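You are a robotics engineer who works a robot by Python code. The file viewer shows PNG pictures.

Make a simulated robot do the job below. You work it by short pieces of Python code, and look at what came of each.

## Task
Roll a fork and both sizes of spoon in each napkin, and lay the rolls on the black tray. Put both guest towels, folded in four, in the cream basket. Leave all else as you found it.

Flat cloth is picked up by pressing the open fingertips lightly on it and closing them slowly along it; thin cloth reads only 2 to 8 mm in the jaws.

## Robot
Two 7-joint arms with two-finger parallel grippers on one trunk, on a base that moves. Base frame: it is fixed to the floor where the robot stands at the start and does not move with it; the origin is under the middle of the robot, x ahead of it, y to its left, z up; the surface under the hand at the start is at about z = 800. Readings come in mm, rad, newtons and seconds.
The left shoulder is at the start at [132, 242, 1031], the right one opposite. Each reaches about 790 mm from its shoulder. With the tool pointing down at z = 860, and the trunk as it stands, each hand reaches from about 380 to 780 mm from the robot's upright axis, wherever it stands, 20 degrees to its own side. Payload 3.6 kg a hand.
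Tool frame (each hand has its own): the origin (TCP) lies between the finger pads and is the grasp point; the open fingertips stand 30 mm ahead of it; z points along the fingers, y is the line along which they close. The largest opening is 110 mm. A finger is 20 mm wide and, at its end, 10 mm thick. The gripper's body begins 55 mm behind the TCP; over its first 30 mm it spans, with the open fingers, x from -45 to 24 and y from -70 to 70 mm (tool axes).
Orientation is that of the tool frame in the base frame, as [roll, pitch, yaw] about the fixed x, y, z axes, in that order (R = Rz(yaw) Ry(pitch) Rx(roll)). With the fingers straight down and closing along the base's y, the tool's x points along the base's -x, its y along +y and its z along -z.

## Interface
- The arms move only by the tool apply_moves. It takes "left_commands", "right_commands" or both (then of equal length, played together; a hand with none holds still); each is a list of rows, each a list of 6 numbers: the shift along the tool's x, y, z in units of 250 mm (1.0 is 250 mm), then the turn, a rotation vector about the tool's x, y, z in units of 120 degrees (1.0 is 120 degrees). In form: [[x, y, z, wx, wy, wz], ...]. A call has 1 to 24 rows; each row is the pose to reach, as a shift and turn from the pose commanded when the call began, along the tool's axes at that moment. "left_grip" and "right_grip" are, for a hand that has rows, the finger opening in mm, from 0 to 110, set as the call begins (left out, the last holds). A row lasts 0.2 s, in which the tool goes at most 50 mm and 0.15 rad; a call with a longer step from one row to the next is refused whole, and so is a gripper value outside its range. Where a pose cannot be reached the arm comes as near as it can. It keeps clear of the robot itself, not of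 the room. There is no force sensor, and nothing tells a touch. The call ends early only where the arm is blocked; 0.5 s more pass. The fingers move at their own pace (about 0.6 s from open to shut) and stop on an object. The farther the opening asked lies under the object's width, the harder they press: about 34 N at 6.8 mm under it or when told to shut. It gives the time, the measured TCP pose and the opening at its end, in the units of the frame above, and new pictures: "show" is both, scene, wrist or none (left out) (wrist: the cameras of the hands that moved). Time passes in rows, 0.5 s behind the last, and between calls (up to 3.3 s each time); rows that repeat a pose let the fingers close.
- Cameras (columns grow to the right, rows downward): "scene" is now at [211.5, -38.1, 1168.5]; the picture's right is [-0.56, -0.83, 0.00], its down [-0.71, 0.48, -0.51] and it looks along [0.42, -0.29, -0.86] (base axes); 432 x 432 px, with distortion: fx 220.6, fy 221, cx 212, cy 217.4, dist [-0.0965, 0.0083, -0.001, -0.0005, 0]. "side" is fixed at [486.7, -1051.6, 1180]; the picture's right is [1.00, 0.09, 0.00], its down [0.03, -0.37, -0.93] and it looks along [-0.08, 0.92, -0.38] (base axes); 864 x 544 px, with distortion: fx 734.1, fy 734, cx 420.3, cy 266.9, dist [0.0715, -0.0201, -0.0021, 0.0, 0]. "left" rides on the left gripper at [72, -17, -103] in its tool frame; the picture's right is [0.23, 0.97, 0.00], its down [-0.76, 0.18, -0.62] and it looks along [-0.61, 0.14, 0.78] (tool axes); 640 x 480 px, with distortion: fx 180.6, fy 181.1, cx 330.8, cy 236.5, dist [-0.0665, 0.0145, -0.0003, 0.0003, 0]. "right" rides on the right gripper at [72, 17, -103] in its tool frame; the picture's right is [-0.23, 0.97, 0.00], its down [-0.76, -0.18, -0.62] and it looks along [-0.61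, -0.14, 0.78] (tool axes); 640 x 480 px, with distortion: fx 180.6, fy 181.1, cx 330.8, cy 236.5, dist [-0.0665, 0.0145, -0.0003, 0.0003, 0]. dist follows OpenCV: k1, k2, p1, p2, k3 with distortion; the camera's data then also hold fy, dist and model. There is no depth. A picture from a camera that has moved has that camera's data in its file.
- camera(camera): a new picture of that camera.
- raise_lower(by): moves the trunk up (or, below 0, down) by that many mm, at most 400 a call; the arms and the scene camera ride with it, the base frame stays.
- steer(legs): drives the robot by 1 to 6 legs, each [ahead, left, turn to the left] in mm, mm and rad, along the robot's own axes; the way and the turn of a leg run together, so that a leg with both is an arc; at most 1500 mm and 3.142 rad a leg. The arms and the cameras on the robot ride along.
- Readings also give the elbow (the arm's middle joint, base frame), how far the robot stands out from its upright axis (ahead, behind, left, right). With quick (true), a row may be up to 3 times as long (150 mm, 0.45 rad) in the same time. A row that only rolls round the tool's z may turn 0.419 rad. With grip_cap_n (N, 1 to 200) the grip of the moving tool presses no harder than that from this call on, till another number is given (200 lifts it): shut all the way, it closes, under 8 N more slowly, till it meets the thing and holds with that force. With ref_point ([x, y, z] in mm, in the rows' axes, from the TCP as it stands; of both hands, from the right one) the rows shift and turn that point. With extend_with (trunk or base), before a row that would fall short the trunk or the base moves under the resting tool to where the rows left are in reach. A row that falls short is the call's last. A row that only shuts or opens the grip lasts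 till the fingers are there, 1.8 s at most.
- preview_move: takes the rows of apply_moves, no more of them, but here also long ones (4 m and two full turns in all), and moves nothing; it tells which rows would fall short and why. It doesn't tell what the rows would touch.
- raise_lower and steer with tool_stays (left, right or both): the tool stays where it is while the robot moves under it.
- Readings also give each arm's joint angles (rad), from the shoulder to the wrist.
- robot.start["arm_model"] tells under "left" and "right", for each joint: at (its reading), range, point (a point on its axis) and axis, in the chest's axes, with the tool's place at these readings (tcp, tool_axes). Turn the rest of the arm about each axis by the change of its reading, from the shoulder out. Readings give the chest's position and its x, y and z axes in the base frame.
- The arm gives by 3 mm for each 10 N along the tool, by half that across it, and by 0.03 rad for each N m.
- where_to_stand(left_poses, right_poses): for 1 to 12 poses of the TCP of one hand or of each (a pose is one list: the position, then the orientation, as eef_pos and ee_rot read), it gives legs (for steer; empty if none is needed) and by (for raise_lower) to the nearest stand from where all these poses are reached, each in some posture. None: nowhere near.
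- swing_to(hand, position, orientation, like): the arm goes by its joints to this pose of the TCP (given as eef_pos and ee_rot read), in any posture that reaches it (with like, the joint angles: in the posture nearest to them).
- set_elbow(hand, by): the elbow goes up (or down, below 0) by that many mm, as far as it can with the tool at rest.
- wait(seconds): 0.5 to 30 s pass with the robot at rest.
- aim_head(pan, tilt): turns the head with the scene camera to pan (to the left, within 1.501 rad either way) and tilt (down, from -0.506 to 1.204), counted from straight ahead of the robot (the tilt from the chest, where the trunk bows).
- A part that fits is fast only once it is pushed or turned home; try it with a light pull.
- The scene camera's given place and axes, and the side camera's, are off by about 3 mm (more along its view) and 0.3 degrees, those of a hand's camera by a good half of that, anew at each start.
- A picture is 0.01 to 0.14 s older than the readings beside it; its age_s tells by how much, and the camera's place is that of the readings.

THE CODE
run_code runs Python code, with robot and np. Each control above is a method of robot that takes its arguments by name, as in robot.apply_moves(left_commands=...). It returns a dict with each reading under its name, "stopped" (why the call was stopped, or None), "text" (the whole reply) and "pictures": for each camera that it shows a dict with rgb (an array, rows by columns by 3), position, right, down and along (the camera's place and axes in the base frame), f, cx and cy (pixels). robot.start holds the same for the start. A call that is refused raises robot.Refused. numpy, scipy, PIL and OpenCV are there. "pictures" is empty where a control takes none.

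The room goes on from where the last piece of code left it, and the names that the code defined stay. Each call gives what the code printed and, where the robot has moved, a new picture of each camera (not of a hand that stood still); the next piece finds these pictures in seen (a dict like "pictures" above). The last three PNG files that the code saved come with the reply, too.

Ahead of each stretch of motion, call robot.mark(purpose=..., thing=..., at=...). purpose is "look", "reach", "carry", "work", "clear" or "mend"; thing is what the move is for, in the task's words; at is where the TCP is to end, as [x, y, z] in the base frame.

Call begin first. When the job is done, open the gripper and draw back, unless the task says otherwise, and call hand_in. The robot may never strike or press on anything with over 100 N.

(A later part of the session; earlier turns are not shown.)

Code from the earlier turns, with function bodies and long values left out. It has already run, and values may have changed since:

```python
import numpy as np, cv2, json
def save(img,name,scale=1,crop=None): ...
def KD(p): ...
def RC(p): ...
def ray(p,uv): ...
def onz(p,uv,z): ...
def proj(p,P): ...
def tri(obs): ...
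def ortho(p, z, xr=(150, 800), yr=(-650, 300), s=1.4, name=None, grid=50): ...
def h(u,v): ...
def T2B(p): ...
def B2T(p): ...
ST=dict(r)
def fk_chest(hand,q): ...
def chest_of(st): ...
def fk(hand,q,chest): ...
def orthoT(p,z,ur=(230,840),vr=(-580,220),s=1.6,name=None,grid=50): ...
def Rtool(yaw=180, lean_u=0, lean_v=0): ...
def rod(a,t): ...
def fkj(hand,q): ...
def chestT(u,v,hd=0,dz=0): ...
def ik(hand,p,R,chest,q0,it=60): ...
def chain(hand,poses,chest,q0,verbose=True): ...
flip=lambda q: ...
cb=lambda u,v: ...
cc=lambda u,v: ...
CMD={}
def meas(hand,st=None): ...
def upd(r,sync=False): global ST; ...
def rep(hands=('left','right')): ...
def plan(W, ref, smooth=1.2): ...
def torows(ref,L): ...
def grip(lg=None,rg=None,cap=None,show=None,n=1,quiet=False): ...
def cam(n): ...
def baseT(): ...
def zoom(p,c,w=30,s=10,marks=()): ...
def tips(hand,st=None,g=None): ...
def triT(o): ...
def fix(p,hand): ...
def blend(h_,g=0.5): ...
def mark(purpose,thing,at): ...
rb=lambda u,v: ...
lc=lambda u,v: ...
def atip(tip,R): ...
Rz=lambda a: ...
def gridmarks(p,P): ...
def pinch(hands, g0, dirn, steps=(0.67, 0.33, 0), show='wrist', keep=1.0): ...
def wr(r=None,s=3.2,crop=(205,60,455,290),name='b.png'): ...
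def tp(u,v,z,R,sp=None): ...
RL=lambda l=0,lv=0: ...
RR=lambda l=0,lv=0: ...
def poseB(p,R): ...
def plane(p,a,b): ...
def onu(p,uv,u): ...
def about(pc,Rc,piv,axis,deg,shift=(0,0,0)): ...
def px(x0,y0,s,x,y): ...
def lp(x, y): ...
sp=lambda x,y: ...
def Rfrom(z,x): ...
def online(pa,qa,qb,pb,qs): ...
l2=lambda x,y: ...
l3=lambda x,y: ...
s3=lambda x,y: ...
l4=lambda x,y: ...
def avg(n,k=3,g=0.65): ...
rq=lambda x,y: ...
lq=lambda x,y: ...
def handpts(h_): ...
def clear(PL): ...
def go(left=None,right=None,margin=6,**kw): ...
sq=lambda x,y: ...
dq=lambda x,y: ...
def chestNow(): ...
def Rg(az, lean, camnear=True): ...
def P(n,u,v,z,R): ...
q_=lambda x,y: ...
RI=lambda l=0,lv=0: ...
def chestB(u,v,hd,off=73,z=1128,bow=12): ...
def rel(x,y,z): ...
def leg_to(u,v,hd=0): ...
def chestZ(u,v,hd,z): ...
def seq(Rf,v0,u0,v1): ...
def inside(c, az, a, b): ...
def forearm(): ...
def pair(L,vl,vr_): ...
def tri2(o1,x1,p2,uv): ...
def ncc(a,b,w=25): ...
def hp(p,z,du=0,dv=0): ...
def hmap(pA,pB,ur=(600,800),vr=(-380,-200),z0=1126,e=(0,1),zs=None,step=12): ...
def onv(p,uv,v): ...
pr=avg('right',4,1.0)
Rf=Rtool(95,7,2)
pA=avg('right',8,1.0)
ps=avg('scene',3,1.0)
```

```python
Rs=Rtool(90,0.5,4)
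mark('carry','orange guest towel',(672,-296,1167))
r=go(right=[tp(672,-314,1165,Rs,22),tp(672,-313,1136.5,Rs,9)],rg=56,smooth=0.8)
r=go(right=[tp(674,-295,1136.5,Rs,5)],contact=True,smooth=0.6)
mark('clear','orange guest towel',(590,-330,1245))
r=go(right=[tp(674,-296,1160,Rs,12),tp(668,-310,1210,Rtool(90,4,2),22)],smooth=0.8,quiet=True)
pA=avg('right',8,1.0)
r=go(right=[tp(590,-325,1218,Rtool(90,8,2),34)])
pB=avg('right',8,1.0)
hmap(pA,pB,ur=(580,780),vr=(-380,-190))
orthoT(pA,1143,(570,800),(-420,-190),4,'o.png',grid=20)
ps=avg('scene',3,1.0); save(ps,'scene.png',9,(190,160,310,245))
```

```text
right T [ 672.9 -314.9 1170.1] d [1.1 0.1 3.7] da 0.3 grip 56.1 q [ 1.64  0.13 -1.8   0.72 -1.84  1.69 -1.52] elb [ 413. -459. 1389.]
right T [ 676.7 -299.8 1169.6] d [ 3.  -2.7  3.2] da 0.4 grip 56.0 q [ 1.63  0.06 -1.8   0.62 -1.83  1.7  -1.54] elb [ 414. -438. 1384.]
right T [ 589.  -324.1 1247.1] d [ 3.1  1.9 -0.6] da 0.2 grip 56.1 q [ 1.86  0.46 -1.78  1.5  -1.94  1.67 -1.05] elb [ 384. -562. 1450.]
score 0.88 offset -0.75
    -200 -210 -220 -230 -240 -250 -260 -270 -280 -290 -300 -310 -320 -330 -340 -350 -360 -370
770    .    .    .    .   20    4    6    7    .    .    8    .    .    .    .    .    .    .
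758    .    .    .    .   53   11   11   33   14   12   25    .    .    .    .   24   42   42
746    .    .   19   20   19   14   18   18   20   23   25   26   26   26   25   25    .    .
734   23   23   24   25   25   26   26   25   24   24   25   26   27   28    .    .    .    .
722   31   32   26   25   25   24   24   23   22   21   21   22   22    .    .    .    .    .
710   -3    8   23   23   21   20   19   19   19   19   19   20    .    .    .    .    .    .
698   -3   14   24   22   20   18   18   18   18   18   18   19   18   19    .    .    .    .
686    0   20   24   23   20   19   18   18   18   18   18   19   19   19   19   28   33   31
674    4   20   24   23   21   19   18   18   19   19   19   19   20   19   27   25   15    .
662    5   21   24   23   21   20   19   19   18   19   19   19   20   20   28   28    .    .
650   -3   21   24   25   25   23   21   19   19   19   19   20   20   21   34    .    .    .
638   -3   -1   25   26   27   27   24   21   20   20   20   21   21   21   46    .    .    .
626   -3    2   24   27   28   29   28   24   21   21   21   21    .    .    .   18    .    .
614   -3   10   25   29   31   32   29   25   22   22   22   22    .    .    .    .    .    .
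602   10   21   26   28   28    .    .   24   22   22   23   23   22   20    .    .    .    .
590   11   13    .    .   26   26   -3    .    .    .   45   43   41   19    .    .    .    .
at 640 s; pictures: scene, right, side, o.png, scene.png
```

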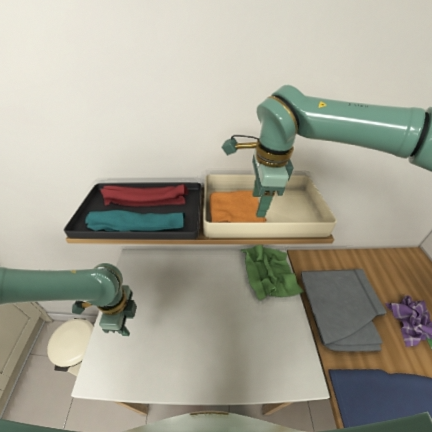

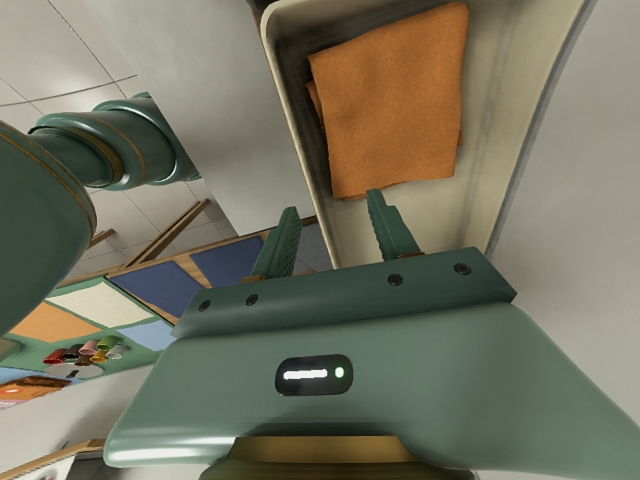

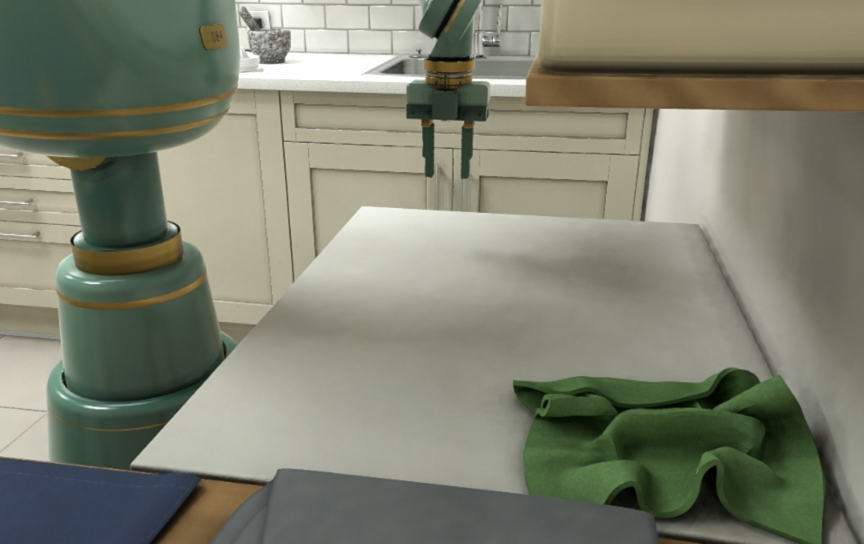

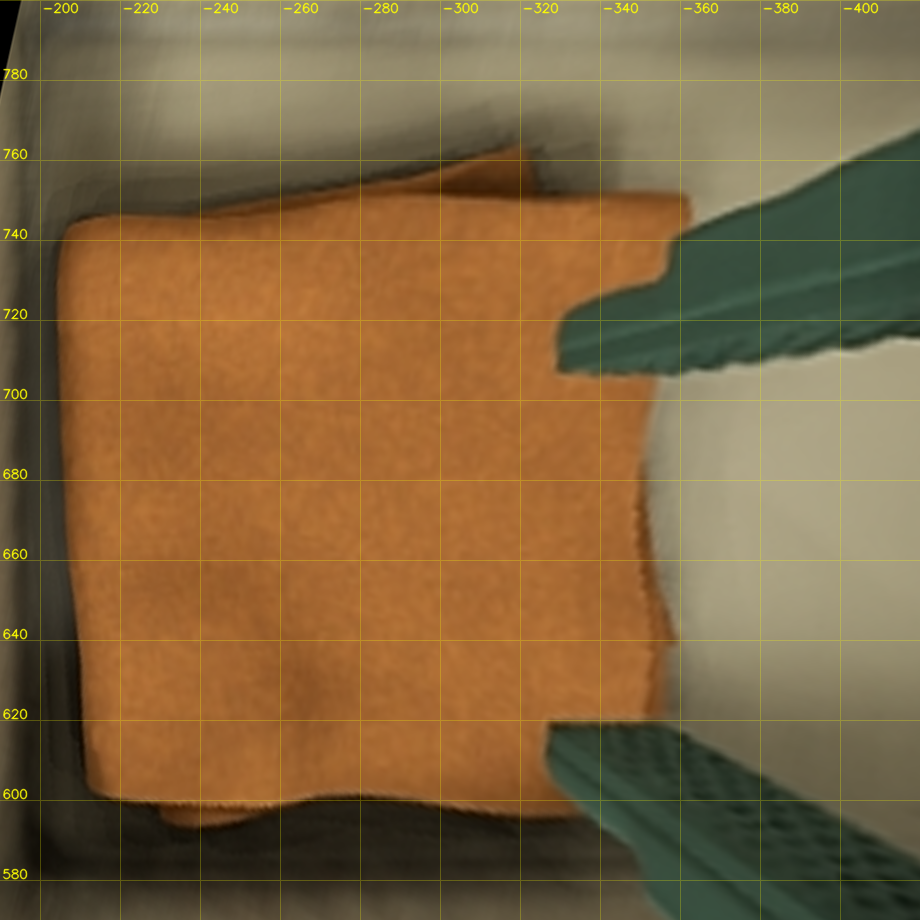

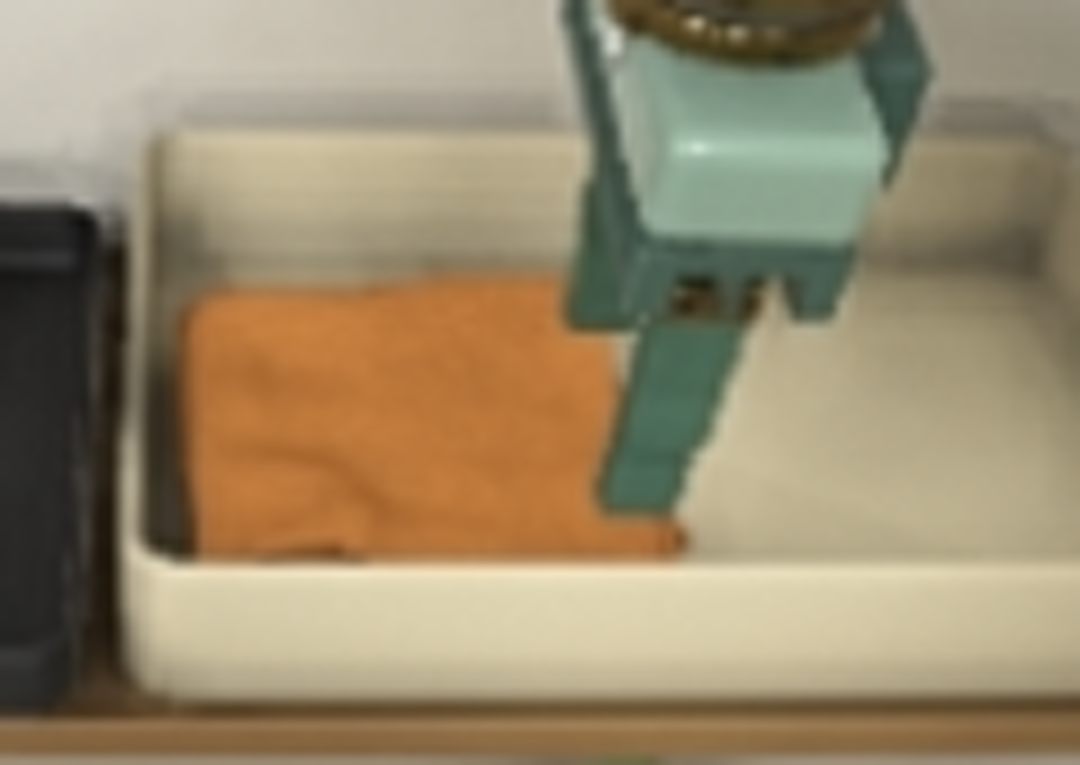

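```python
mark('reach','green guest towel',(490,-500,930))
Lw=[tp(455,-100,900,RL(5,-5),36),tp(480,-270,895,RL(10,-12),36)]
Rw=[tp(520,-400,1205,RI(8,2),36),tp(490,-505,1150,RI(5,0),36)]
PL=go(left=Lw,right=Rw,dry=True)
r=go(left=Lw,right=Rw,rg=44,lg=44)
forearm()
```

```text
clearance {'left': (69.9, 'body', 'shelf', 9), 'right': (65.8, 'body', 'basket front', 9)}
10 rows; every row is in reach
left T [ 472.2 -266.6  923.2] d [-2.6 -2.7 -0.7] da 0.2 grip 43.3 q [ 1.04  0.07 -1.75  1.3   1.24 -1.18  0.2 ] elb [ 362.   32. 1214.]
right T [ 485.1 -503.7 1180.1] d [-2.3  1.3  0.2] da 0.2 grip 43.9 q [ 1.82  1.09 -1.88  2.   -2.09  1.64 -1.15] elb [ 269. -711. 1413.]
left forearm-shelf 86.0 wrist [ 440. -228. 1106.]
right forearm-shelf 223.2 wrist [ 469. -504. 1369.]
at 643 s; pictures: scene, right, left, side
```

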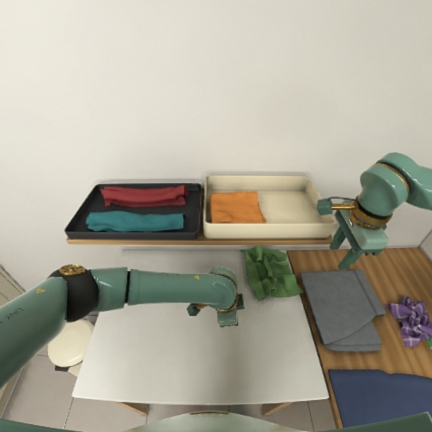

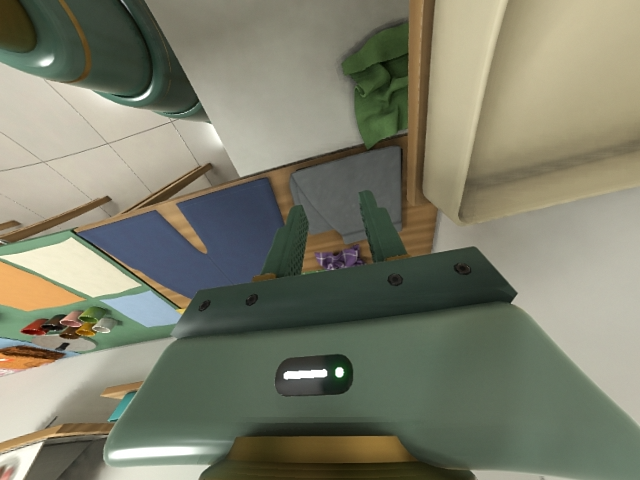

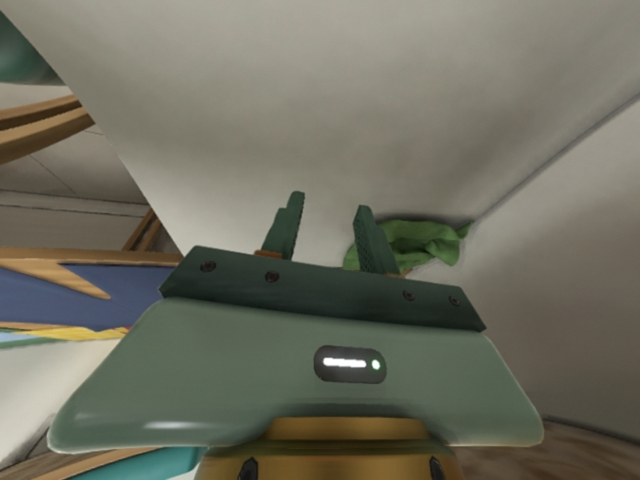

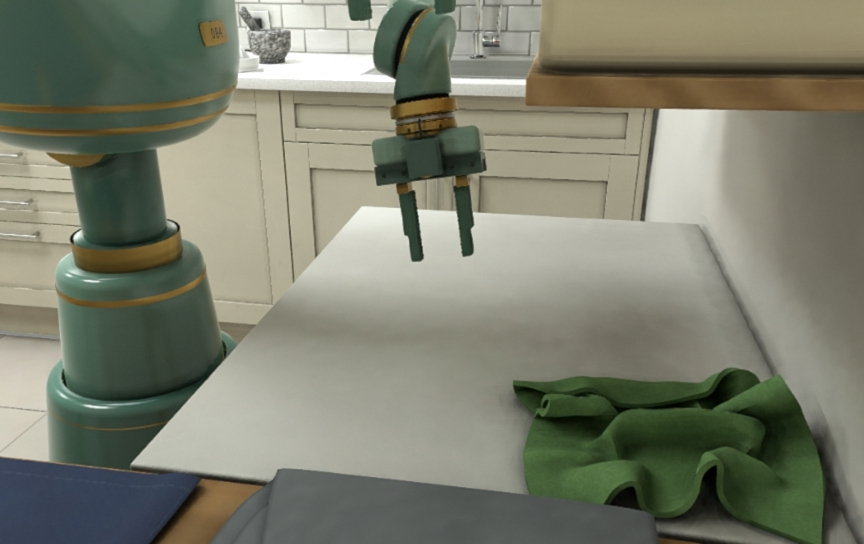

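```python
pd=cam('side')
for uv in((222,170),(218,260),(205,300),(185,325),(160,345),(150,360),(165,390),(195,400)):
    print(uv,onv(pd,uv,-205)+np.array([69,0,0]))
```

```text
(222, 170) [ 273.  -205.   958.2]
(218, 260) [ 254.9 -205.   842.9]
(205, 300) [ 231.  -205.   786.2]
(185, 325) [ 198.9 -205.   747.6]
(160, 345) [ 159.4 -205.   714.4]
(150, 360) [ 141.6 -205.   690. ]
(165, 390) [ 157.  -205.   645.1]
(195, 400) [ 199.1 -205.   634. ]
at 643 s; pictures: none, as the robot has not moved
```

```python
r=upd(robot.raise_lower(by=-230,tool_stays='left'),sync=True);rep();print(chestNow()[0],r['stopped'])
pr=avg('right',6,1.0);pl=avg('left',6,1.0);ps=avg('scene',6,1.0);pd=avg('side',3,1.0)
save(pr,'a.png',4,(340,20,600,270))
orthoT(pr,808,(540,840),(-600,-320),3.2,'o.png',grid=20)
save(pd,'b.png',5,(490,350,690,520))
```

```text
left T [ 473.8 -265.3  923.8] d [0. 0. 0.] da 0.0 grip 43.3 q [ 1.62  0.17 -1.59  1.92  1.74 -1.68  0.72] elb [ 461.   58. 1110.]
right T [ 485.  -504.2  950.8] d [0. 0. 0.] da 0.0 grip 43.9 q [ 1.65  1.23 -1.49  2.22 -2.27  1.86 -1.16] elb [ 287. -729. 1141.]
[ 134.29720701 -206.18947643 1153.3       ] None
at 647 s; pictures: scene, right, side, a.png, o.png, b.png
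```

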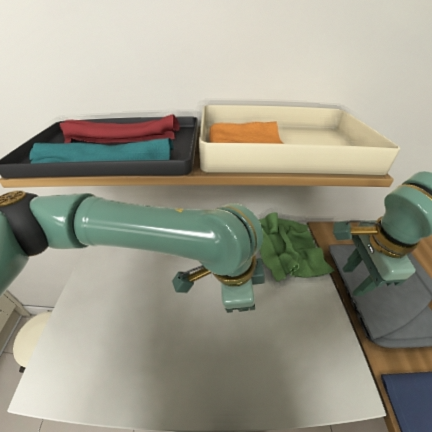

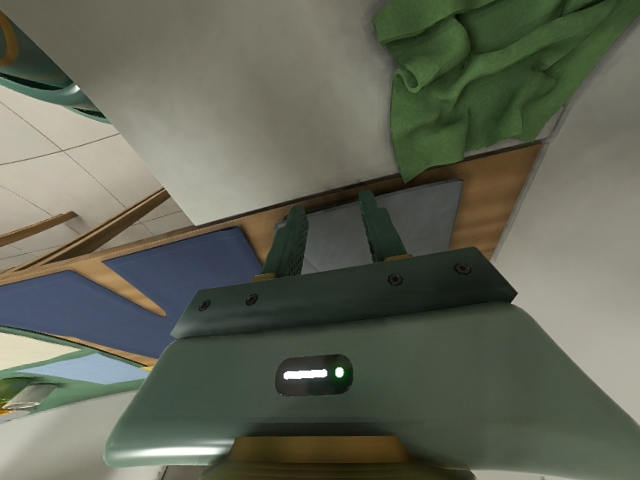

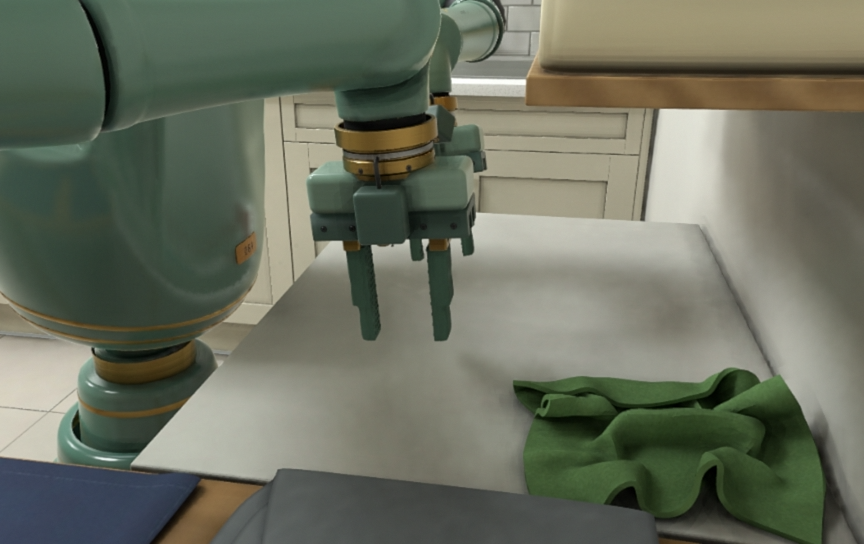

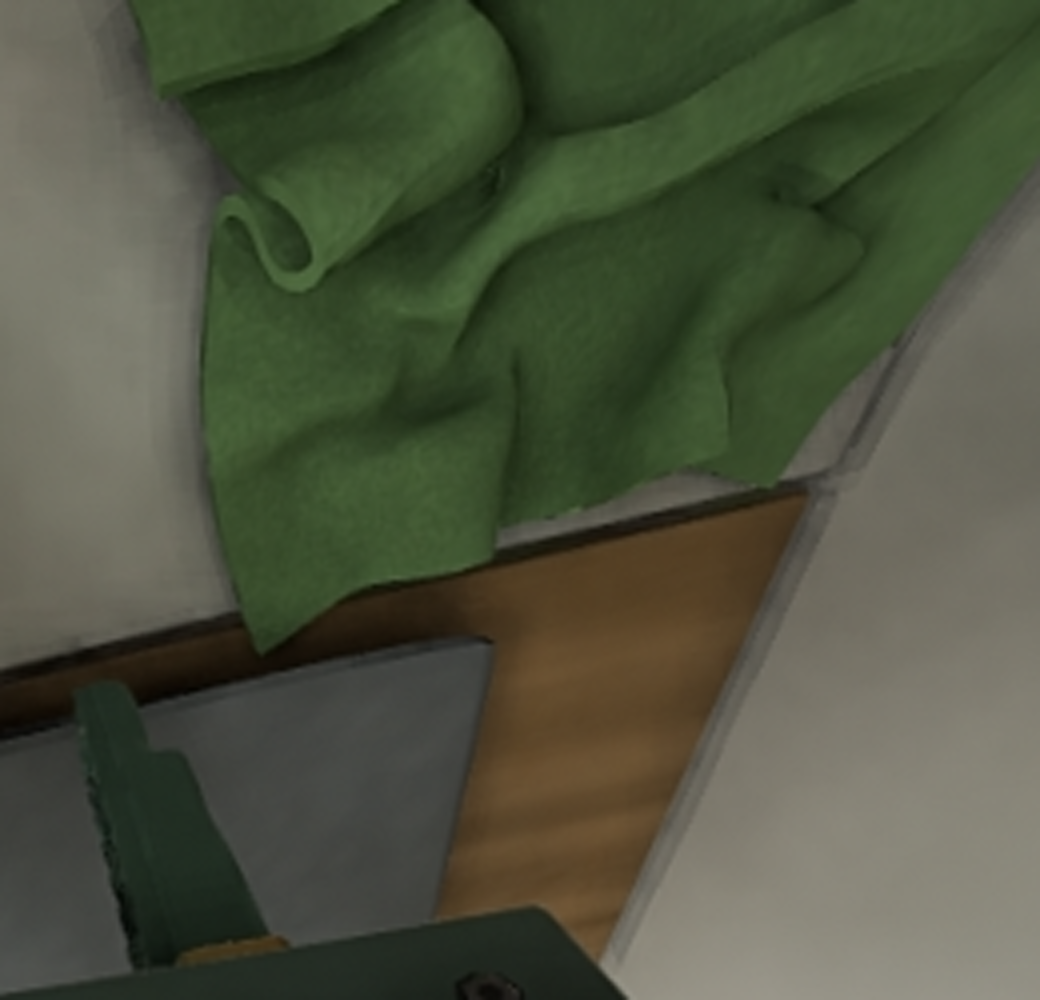

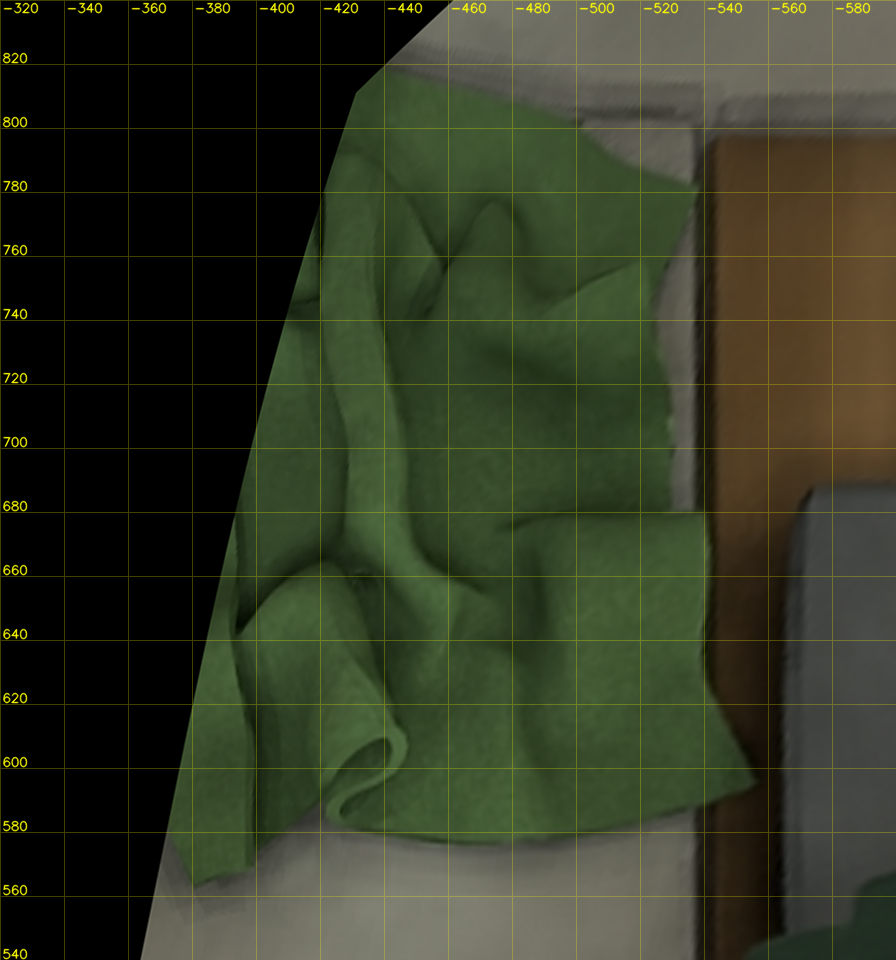

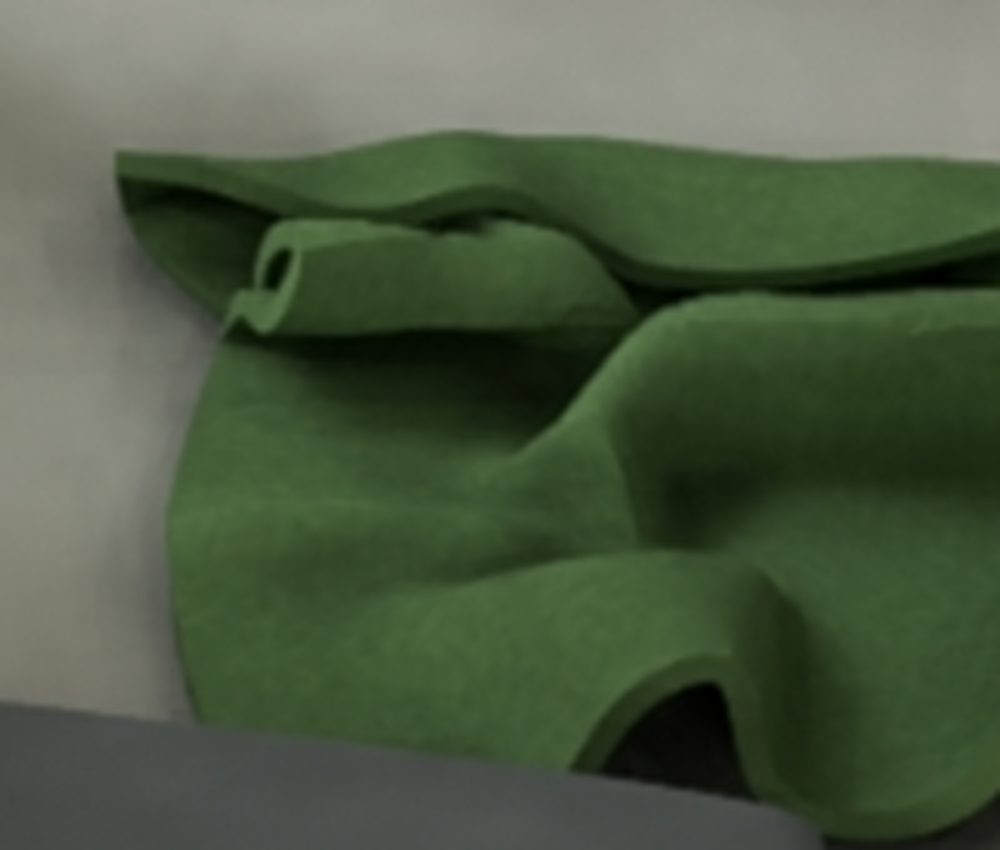

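```python
def br(p,crop,s,name,g=0.6):
    x0,y0,x1,y1=crop;im=np.clip((p['rgb'][y0:y1,x0:x1]/255.)**g*300-25,0,255).astype(np.uint8);save(im,name,s)
br(ps,(250,205,350,295),11,'a.png')
br(pr,(355,0,475,120),9,'b.png')
br(pd,(505,365,585,430),13,'c.png')
print('cam',B2T(pr['position']),B2T(ps['position']),B2T(pd['position']))
```

```text
cam [ 491.27729562 -431.08404449 1054.79925   ] [ 247.64015551 -205.53676893 1313.9       ] [ 593.08744144 -995.48316751 1180.        ]
at 647 s; pictures: a.png, b.png, c.png
```

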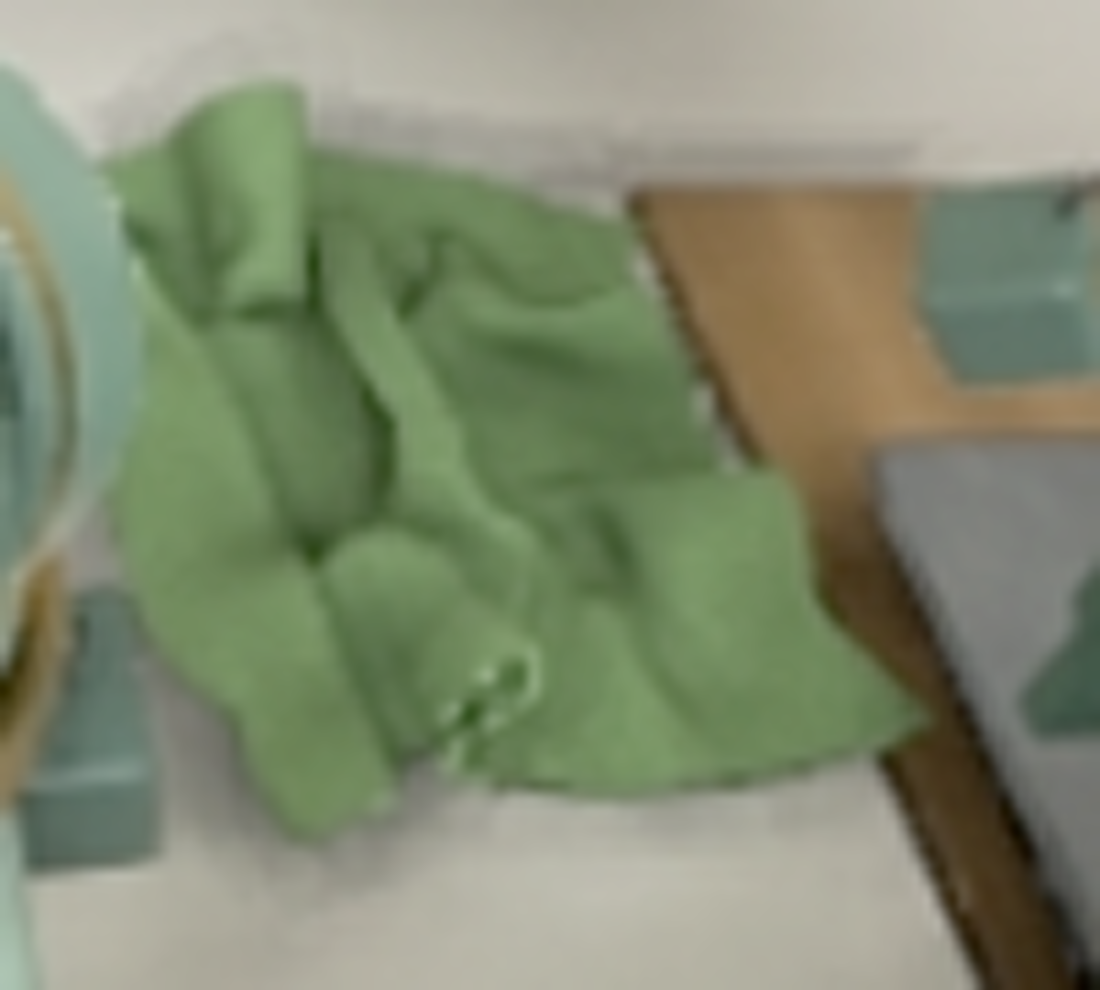

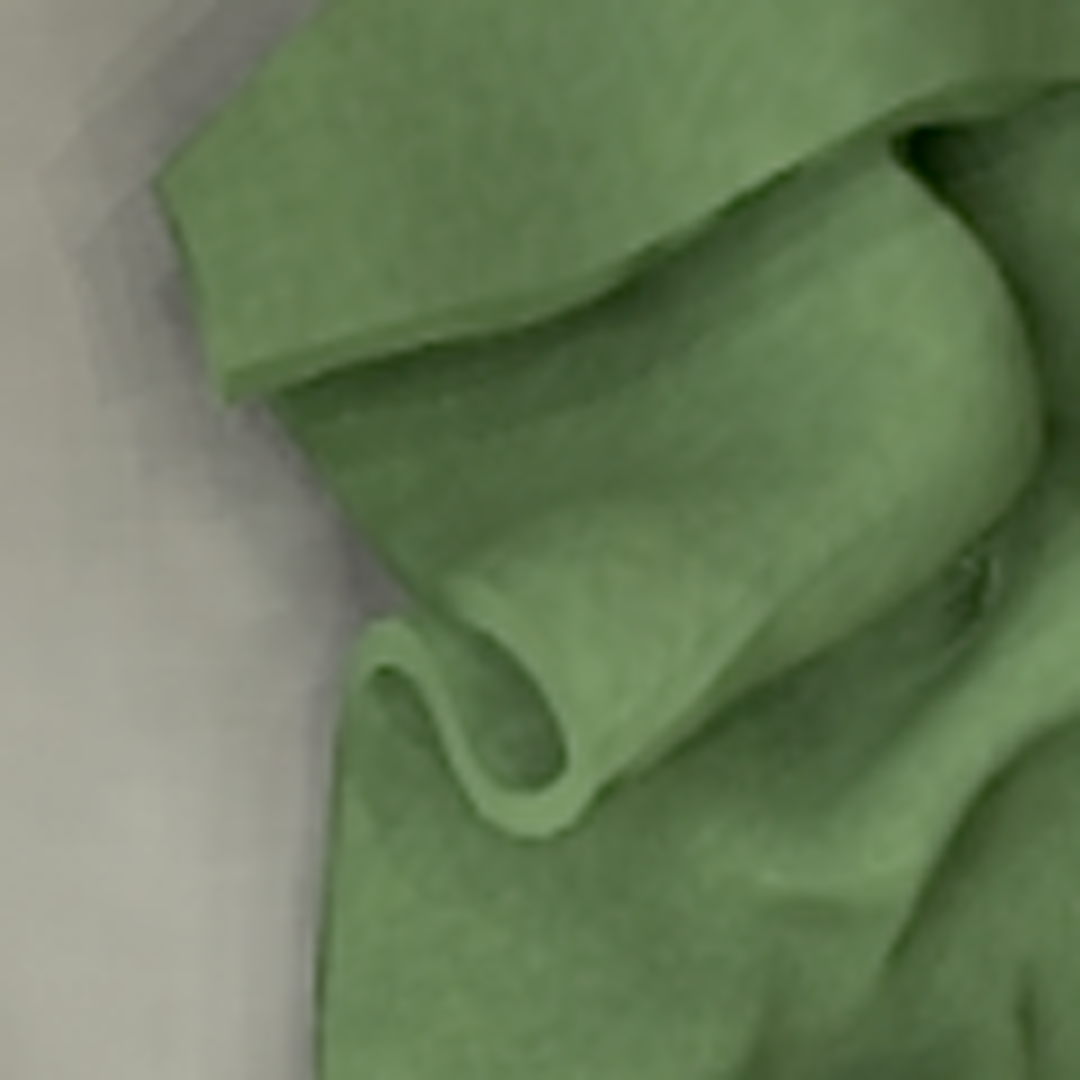

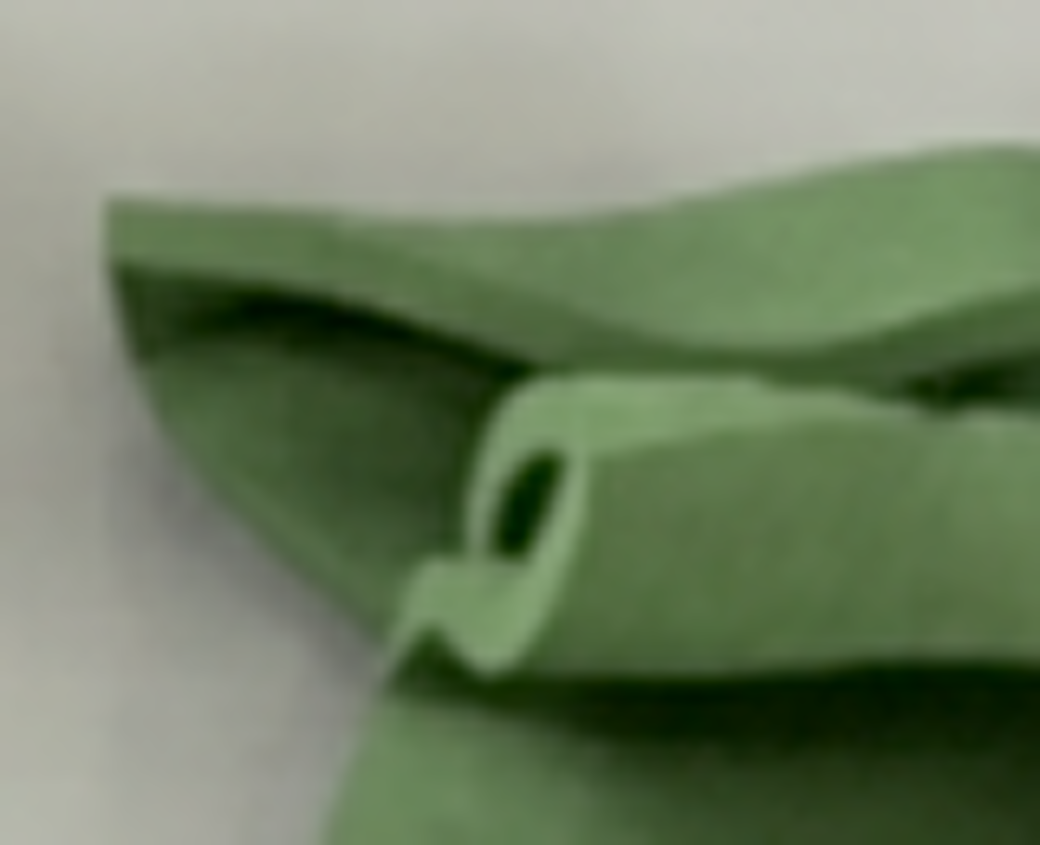

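```python
S=lambda x,y:(250+x/11-.5,205+y/11-.5);W_=lambda x,y:(355+x/9-.5,y/9-.5);D=lambda x,y:(505+x/13-.5,365+y/13-.5)
print('NL corner',triT([(pr,W_(225,385)),(pd,D(112,245))]),triT([(pr,W_(225,385)),(ps,S(397,800))]))
print('NL fold',triT([(pr,W_(157,180)),(pd,D(106,205))]),triT([(pr,W_(157,180)),(ps,S(305,838))]))
print('pleat top',triT([(pr,W_(540,815)),(pd,D(575,420))]),triT([(pr,W_(540,815)),(ps,S(530,660))]))
print('cuff edge 2',triT([(pr,W_(890,125)),(ps,S(318,565))]))
print('NR corner',triT([(pr,(340+262/4-.5,20+653/4-.5)),(ps,S(930,717))]))
print('arch top',triT([(pr,(340+495/4-.5,20+555/4-.5)),(ps,S(785,470))]))
print('wood corner',triT([(pr,(340+808/4-.5,20+490/4-.5)),(ps,S(640,190))]))
print('grey corner',triT([(pr,(340+487/4-.5,20+640/4-.5)),(ps,S(878,452))]))
for z in (800,):
    print([B2T(onz(pr,uv,z)).round(1) for uv in ((340,188),(390,175),(480,153))])
orthoT(pr,803,(550,700),(-590,-440),6,'o.png',grid=10)
```

```text
NL corner (array([ 565.6, -399.4,  823.5]), [1.0, 1.0]) (array([ 566.9, -398.3,  823.2]), [2.6, 2.6])
NL fold (array([ 563.2, -381.7,  815.7]), [2.0, 2.0]) (array([ 565.9, -379.1,  808.4]), [3.0, 3.0])
pleat top (array([ 596. , -442.4,  838. ]), [3.5, 3.5]) (array([ 602.6, -441.4,  825.8]), [5.0, 5.0])
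cuff edge 2 (array([ 636.3, -393.8,  823.2]), [3.6, 3.6])
NR corner (array([ 595.3, -549.1,  813.2]), [3.8, 3.8])
arch top (array([ 676.6, -535.4,  815.3]), [1.2, 1.2])
wood corner (array([ 835.5, -556.5,  776. ]), [0.1, 0.1])
grey corner (array([ 686.9, -570.5,  808.7]), [2.8, 2.8])
[array([ 500.6, -542.5,  800. ]), array([ 576.4, -541.4,  800. ]), array([ 711.9, -540.2,  800. ])]
at 647 s; pictures: o.png
```

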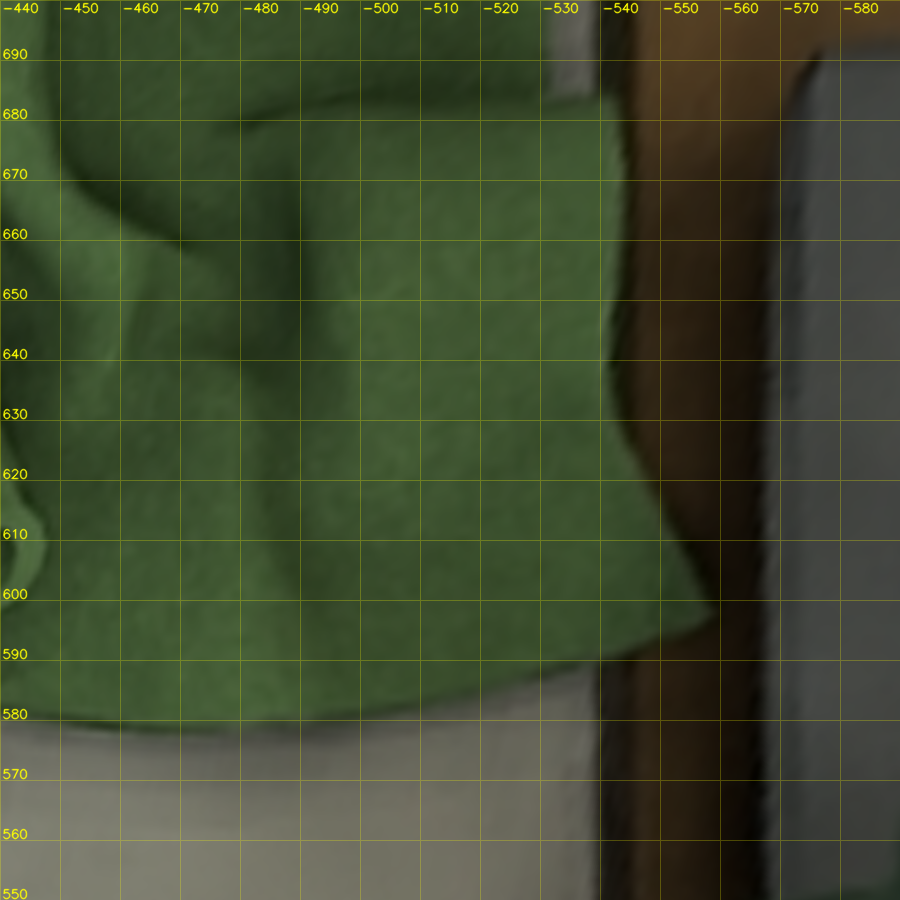

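```python
Lw=[tp(510,-370,860,Rz(2)@RL(16,-14),32),tp(565,-411,838,Rz(4)@RL(17,-14),22),tp(593,-412,816,Rz(5)@RL(6,-12),12)]
PL=go(left=Lw,dry=True)
q=chain('left',[('w%d'%i,w[0],w[1]) for i,w in enumerate(Lw)]+[P('end',581,-354,802,Rz(32)@RL(0,-5))],chestNow(),ST['left_joint angles'])
def handgap(PL,other):
    nm,Q,rad=handpts('right' if other=='left' else 'left');nm2,Q2,rad2=handpts(other);p2,R2=CMD[other];Y=p2+Q2@R2.T;best=1e9
    for p,R in PL['right' if other=='left' else 'left']:
        X=p+Q@R.T;d=np.linalg.norm(X[:,None]-Y[None],axis=2)-rad[:,None]-rad2[None];best=min(best,d.min())
    return round(best,1)
print('hand gap',handgap(PL,'right'))
```

```text
clearance {'left': (17.2, 'wrist', 'shelf', 10)}
12 rows; left hand would fall short: row 11, 12 (row 11: joint 2 at its end (1 is at the shoulder); short by 4.0 mm and 0.017 rad; the last pose is in reach with the trunk moved by -100.0 mm; with extend_with the robot looks for a place from which the rows are in reach)
l w0             err    0   0 q [ 1.5 -0.1 -1.6  1.5  1.5 -1.6  0.7] elb [ 450.  -32. 1080.] wr [ 448. -321. 1065.]
l w1             err    0   0 q [ 1.5 -0.3 -1.6  1.1  1.4 -1.5  0.5] elb [ 430.  -84. 1067.] wr [ 497. -365. 1042.]
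l w2             err   48   7 q [ 1.4 -0.4 -1.3  0.7  1.4 -1.6  0.2] elb [ 416.  -99. 1049.] wr [ 585. -334. 1029.]
l end            err    0   0 q [ 1.5 -0.3 -1.6  0.8  1.8 -1.6  0.6] elb [ 427.  -91. 1067.] wr [ 571. -338. 1021.]
hand gap -9.0
at 647 s; pictures: scene, side
```

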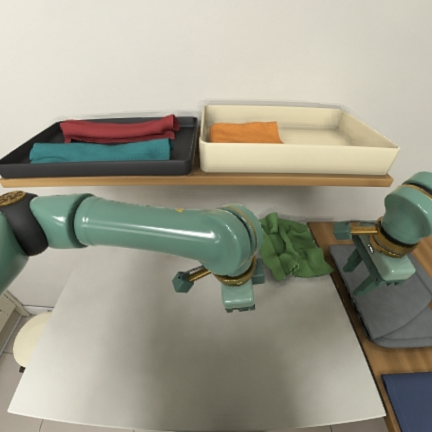

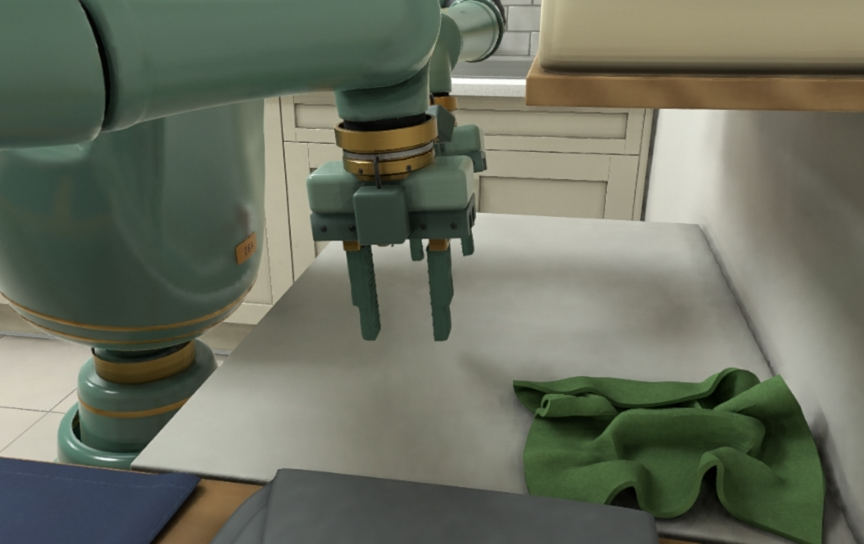

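```python
Lw=[tp(510,-360,860,Rz(2)@RL(16,-17),32),tp(565,-413,837,Rz(3)@RL(18,-20),22),tp(592,-415,816,Rz(4)@RL(9,-21),12)]
Rw=[tp(520,-540,895,Rz(5)@RI(10,6),32),tp(555,-545,865,Rz(10)@RI(15,10),22),tp(560,-545,862,Rz(10)@RI(16,10),12)]
PL=go(left=Lw,right=Rw,dry=True)
def pairgap(PL):
    _,Q,rad=handpts('left');_,Q2,rad2=handpts('right');best=1e9
    for (p,R),(p2,R2) in zip(PL['left'],PL['right']):
        d=np.linalg.norm((p+Q@R.T)[:,None]-(p2+Q2@R2.T)[None],axis=2)-rad[:,None]-rad2[None];best=min(best,d.min())
    return round(best,1)
print(pairgap(PL))
```

```text
clearance {'left': (30.8, 'wrist', 'shelf', 9), 'right': (29.5, 'wrist', 'shelf', 5)}
11 rows; every row is in reach
76.2
at 647 s; pictures: scene, side
```

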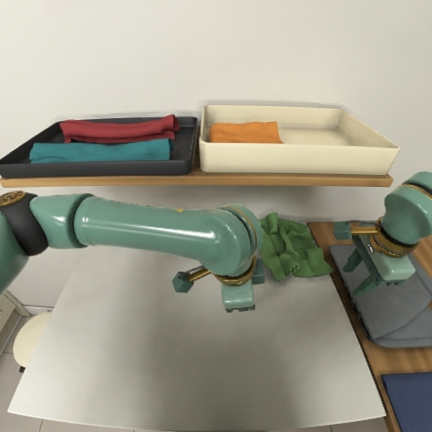

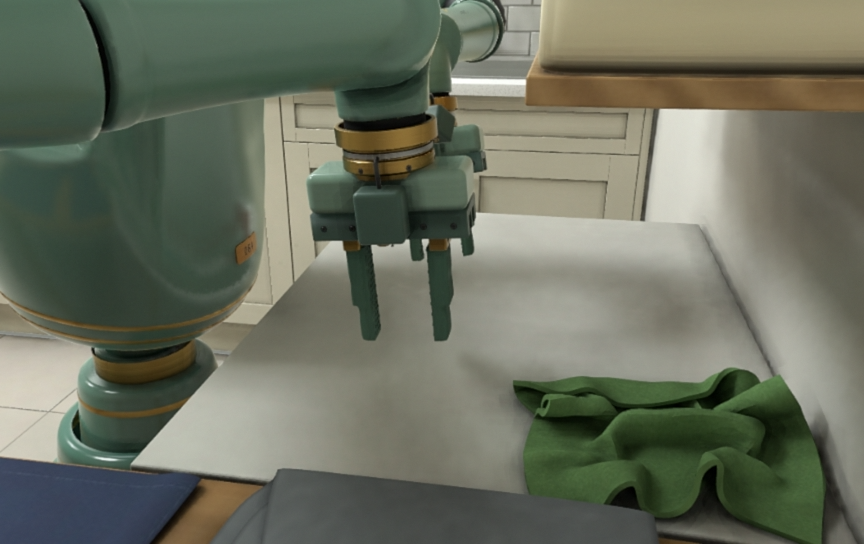

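```python
mark('reach','green guest towel',(587,-404,844))
r=go(left=Lw,right=Rw)
forearm()
pl=avg('left',4,1.0);pr=avg('right',4,1.0);pd=avg('side',2,1.0)
br(pl,(240,110,460,290),4.6,'a.png',0.7);br(pr,(280,0,520,260),4,'b.png',0.7);br(pd,(460,320,640,470),5.5,'c.png',0.7)
```

```text
left T [ 586.8 -404.3  842.4] d [ 0.2  0.5 -1.3] da 0.2 grip 43.3 q [ 1.39 -0.29 -1.49  0.92  1.5  -1.31  0.11] elb [ 427.  -80. 1046.]
right T [ 553.2 -552.   889.3] d [ 0.5 -0.7 -1.1] da 0.4 grip 43.9 q [ 1.43  1.3  -1.46  1.93 -2.05  1.29 -1.45] elb [ 263. -738. 1119.]
left forearm-shelf 43.1 wrist [ 553. -340. 1018.]
right forearm-shelf 44.5 wrist [ 508. -593. 1069.]
at 650 s; pictures: scene, right, left, side, a.png, b.png, c.png
```

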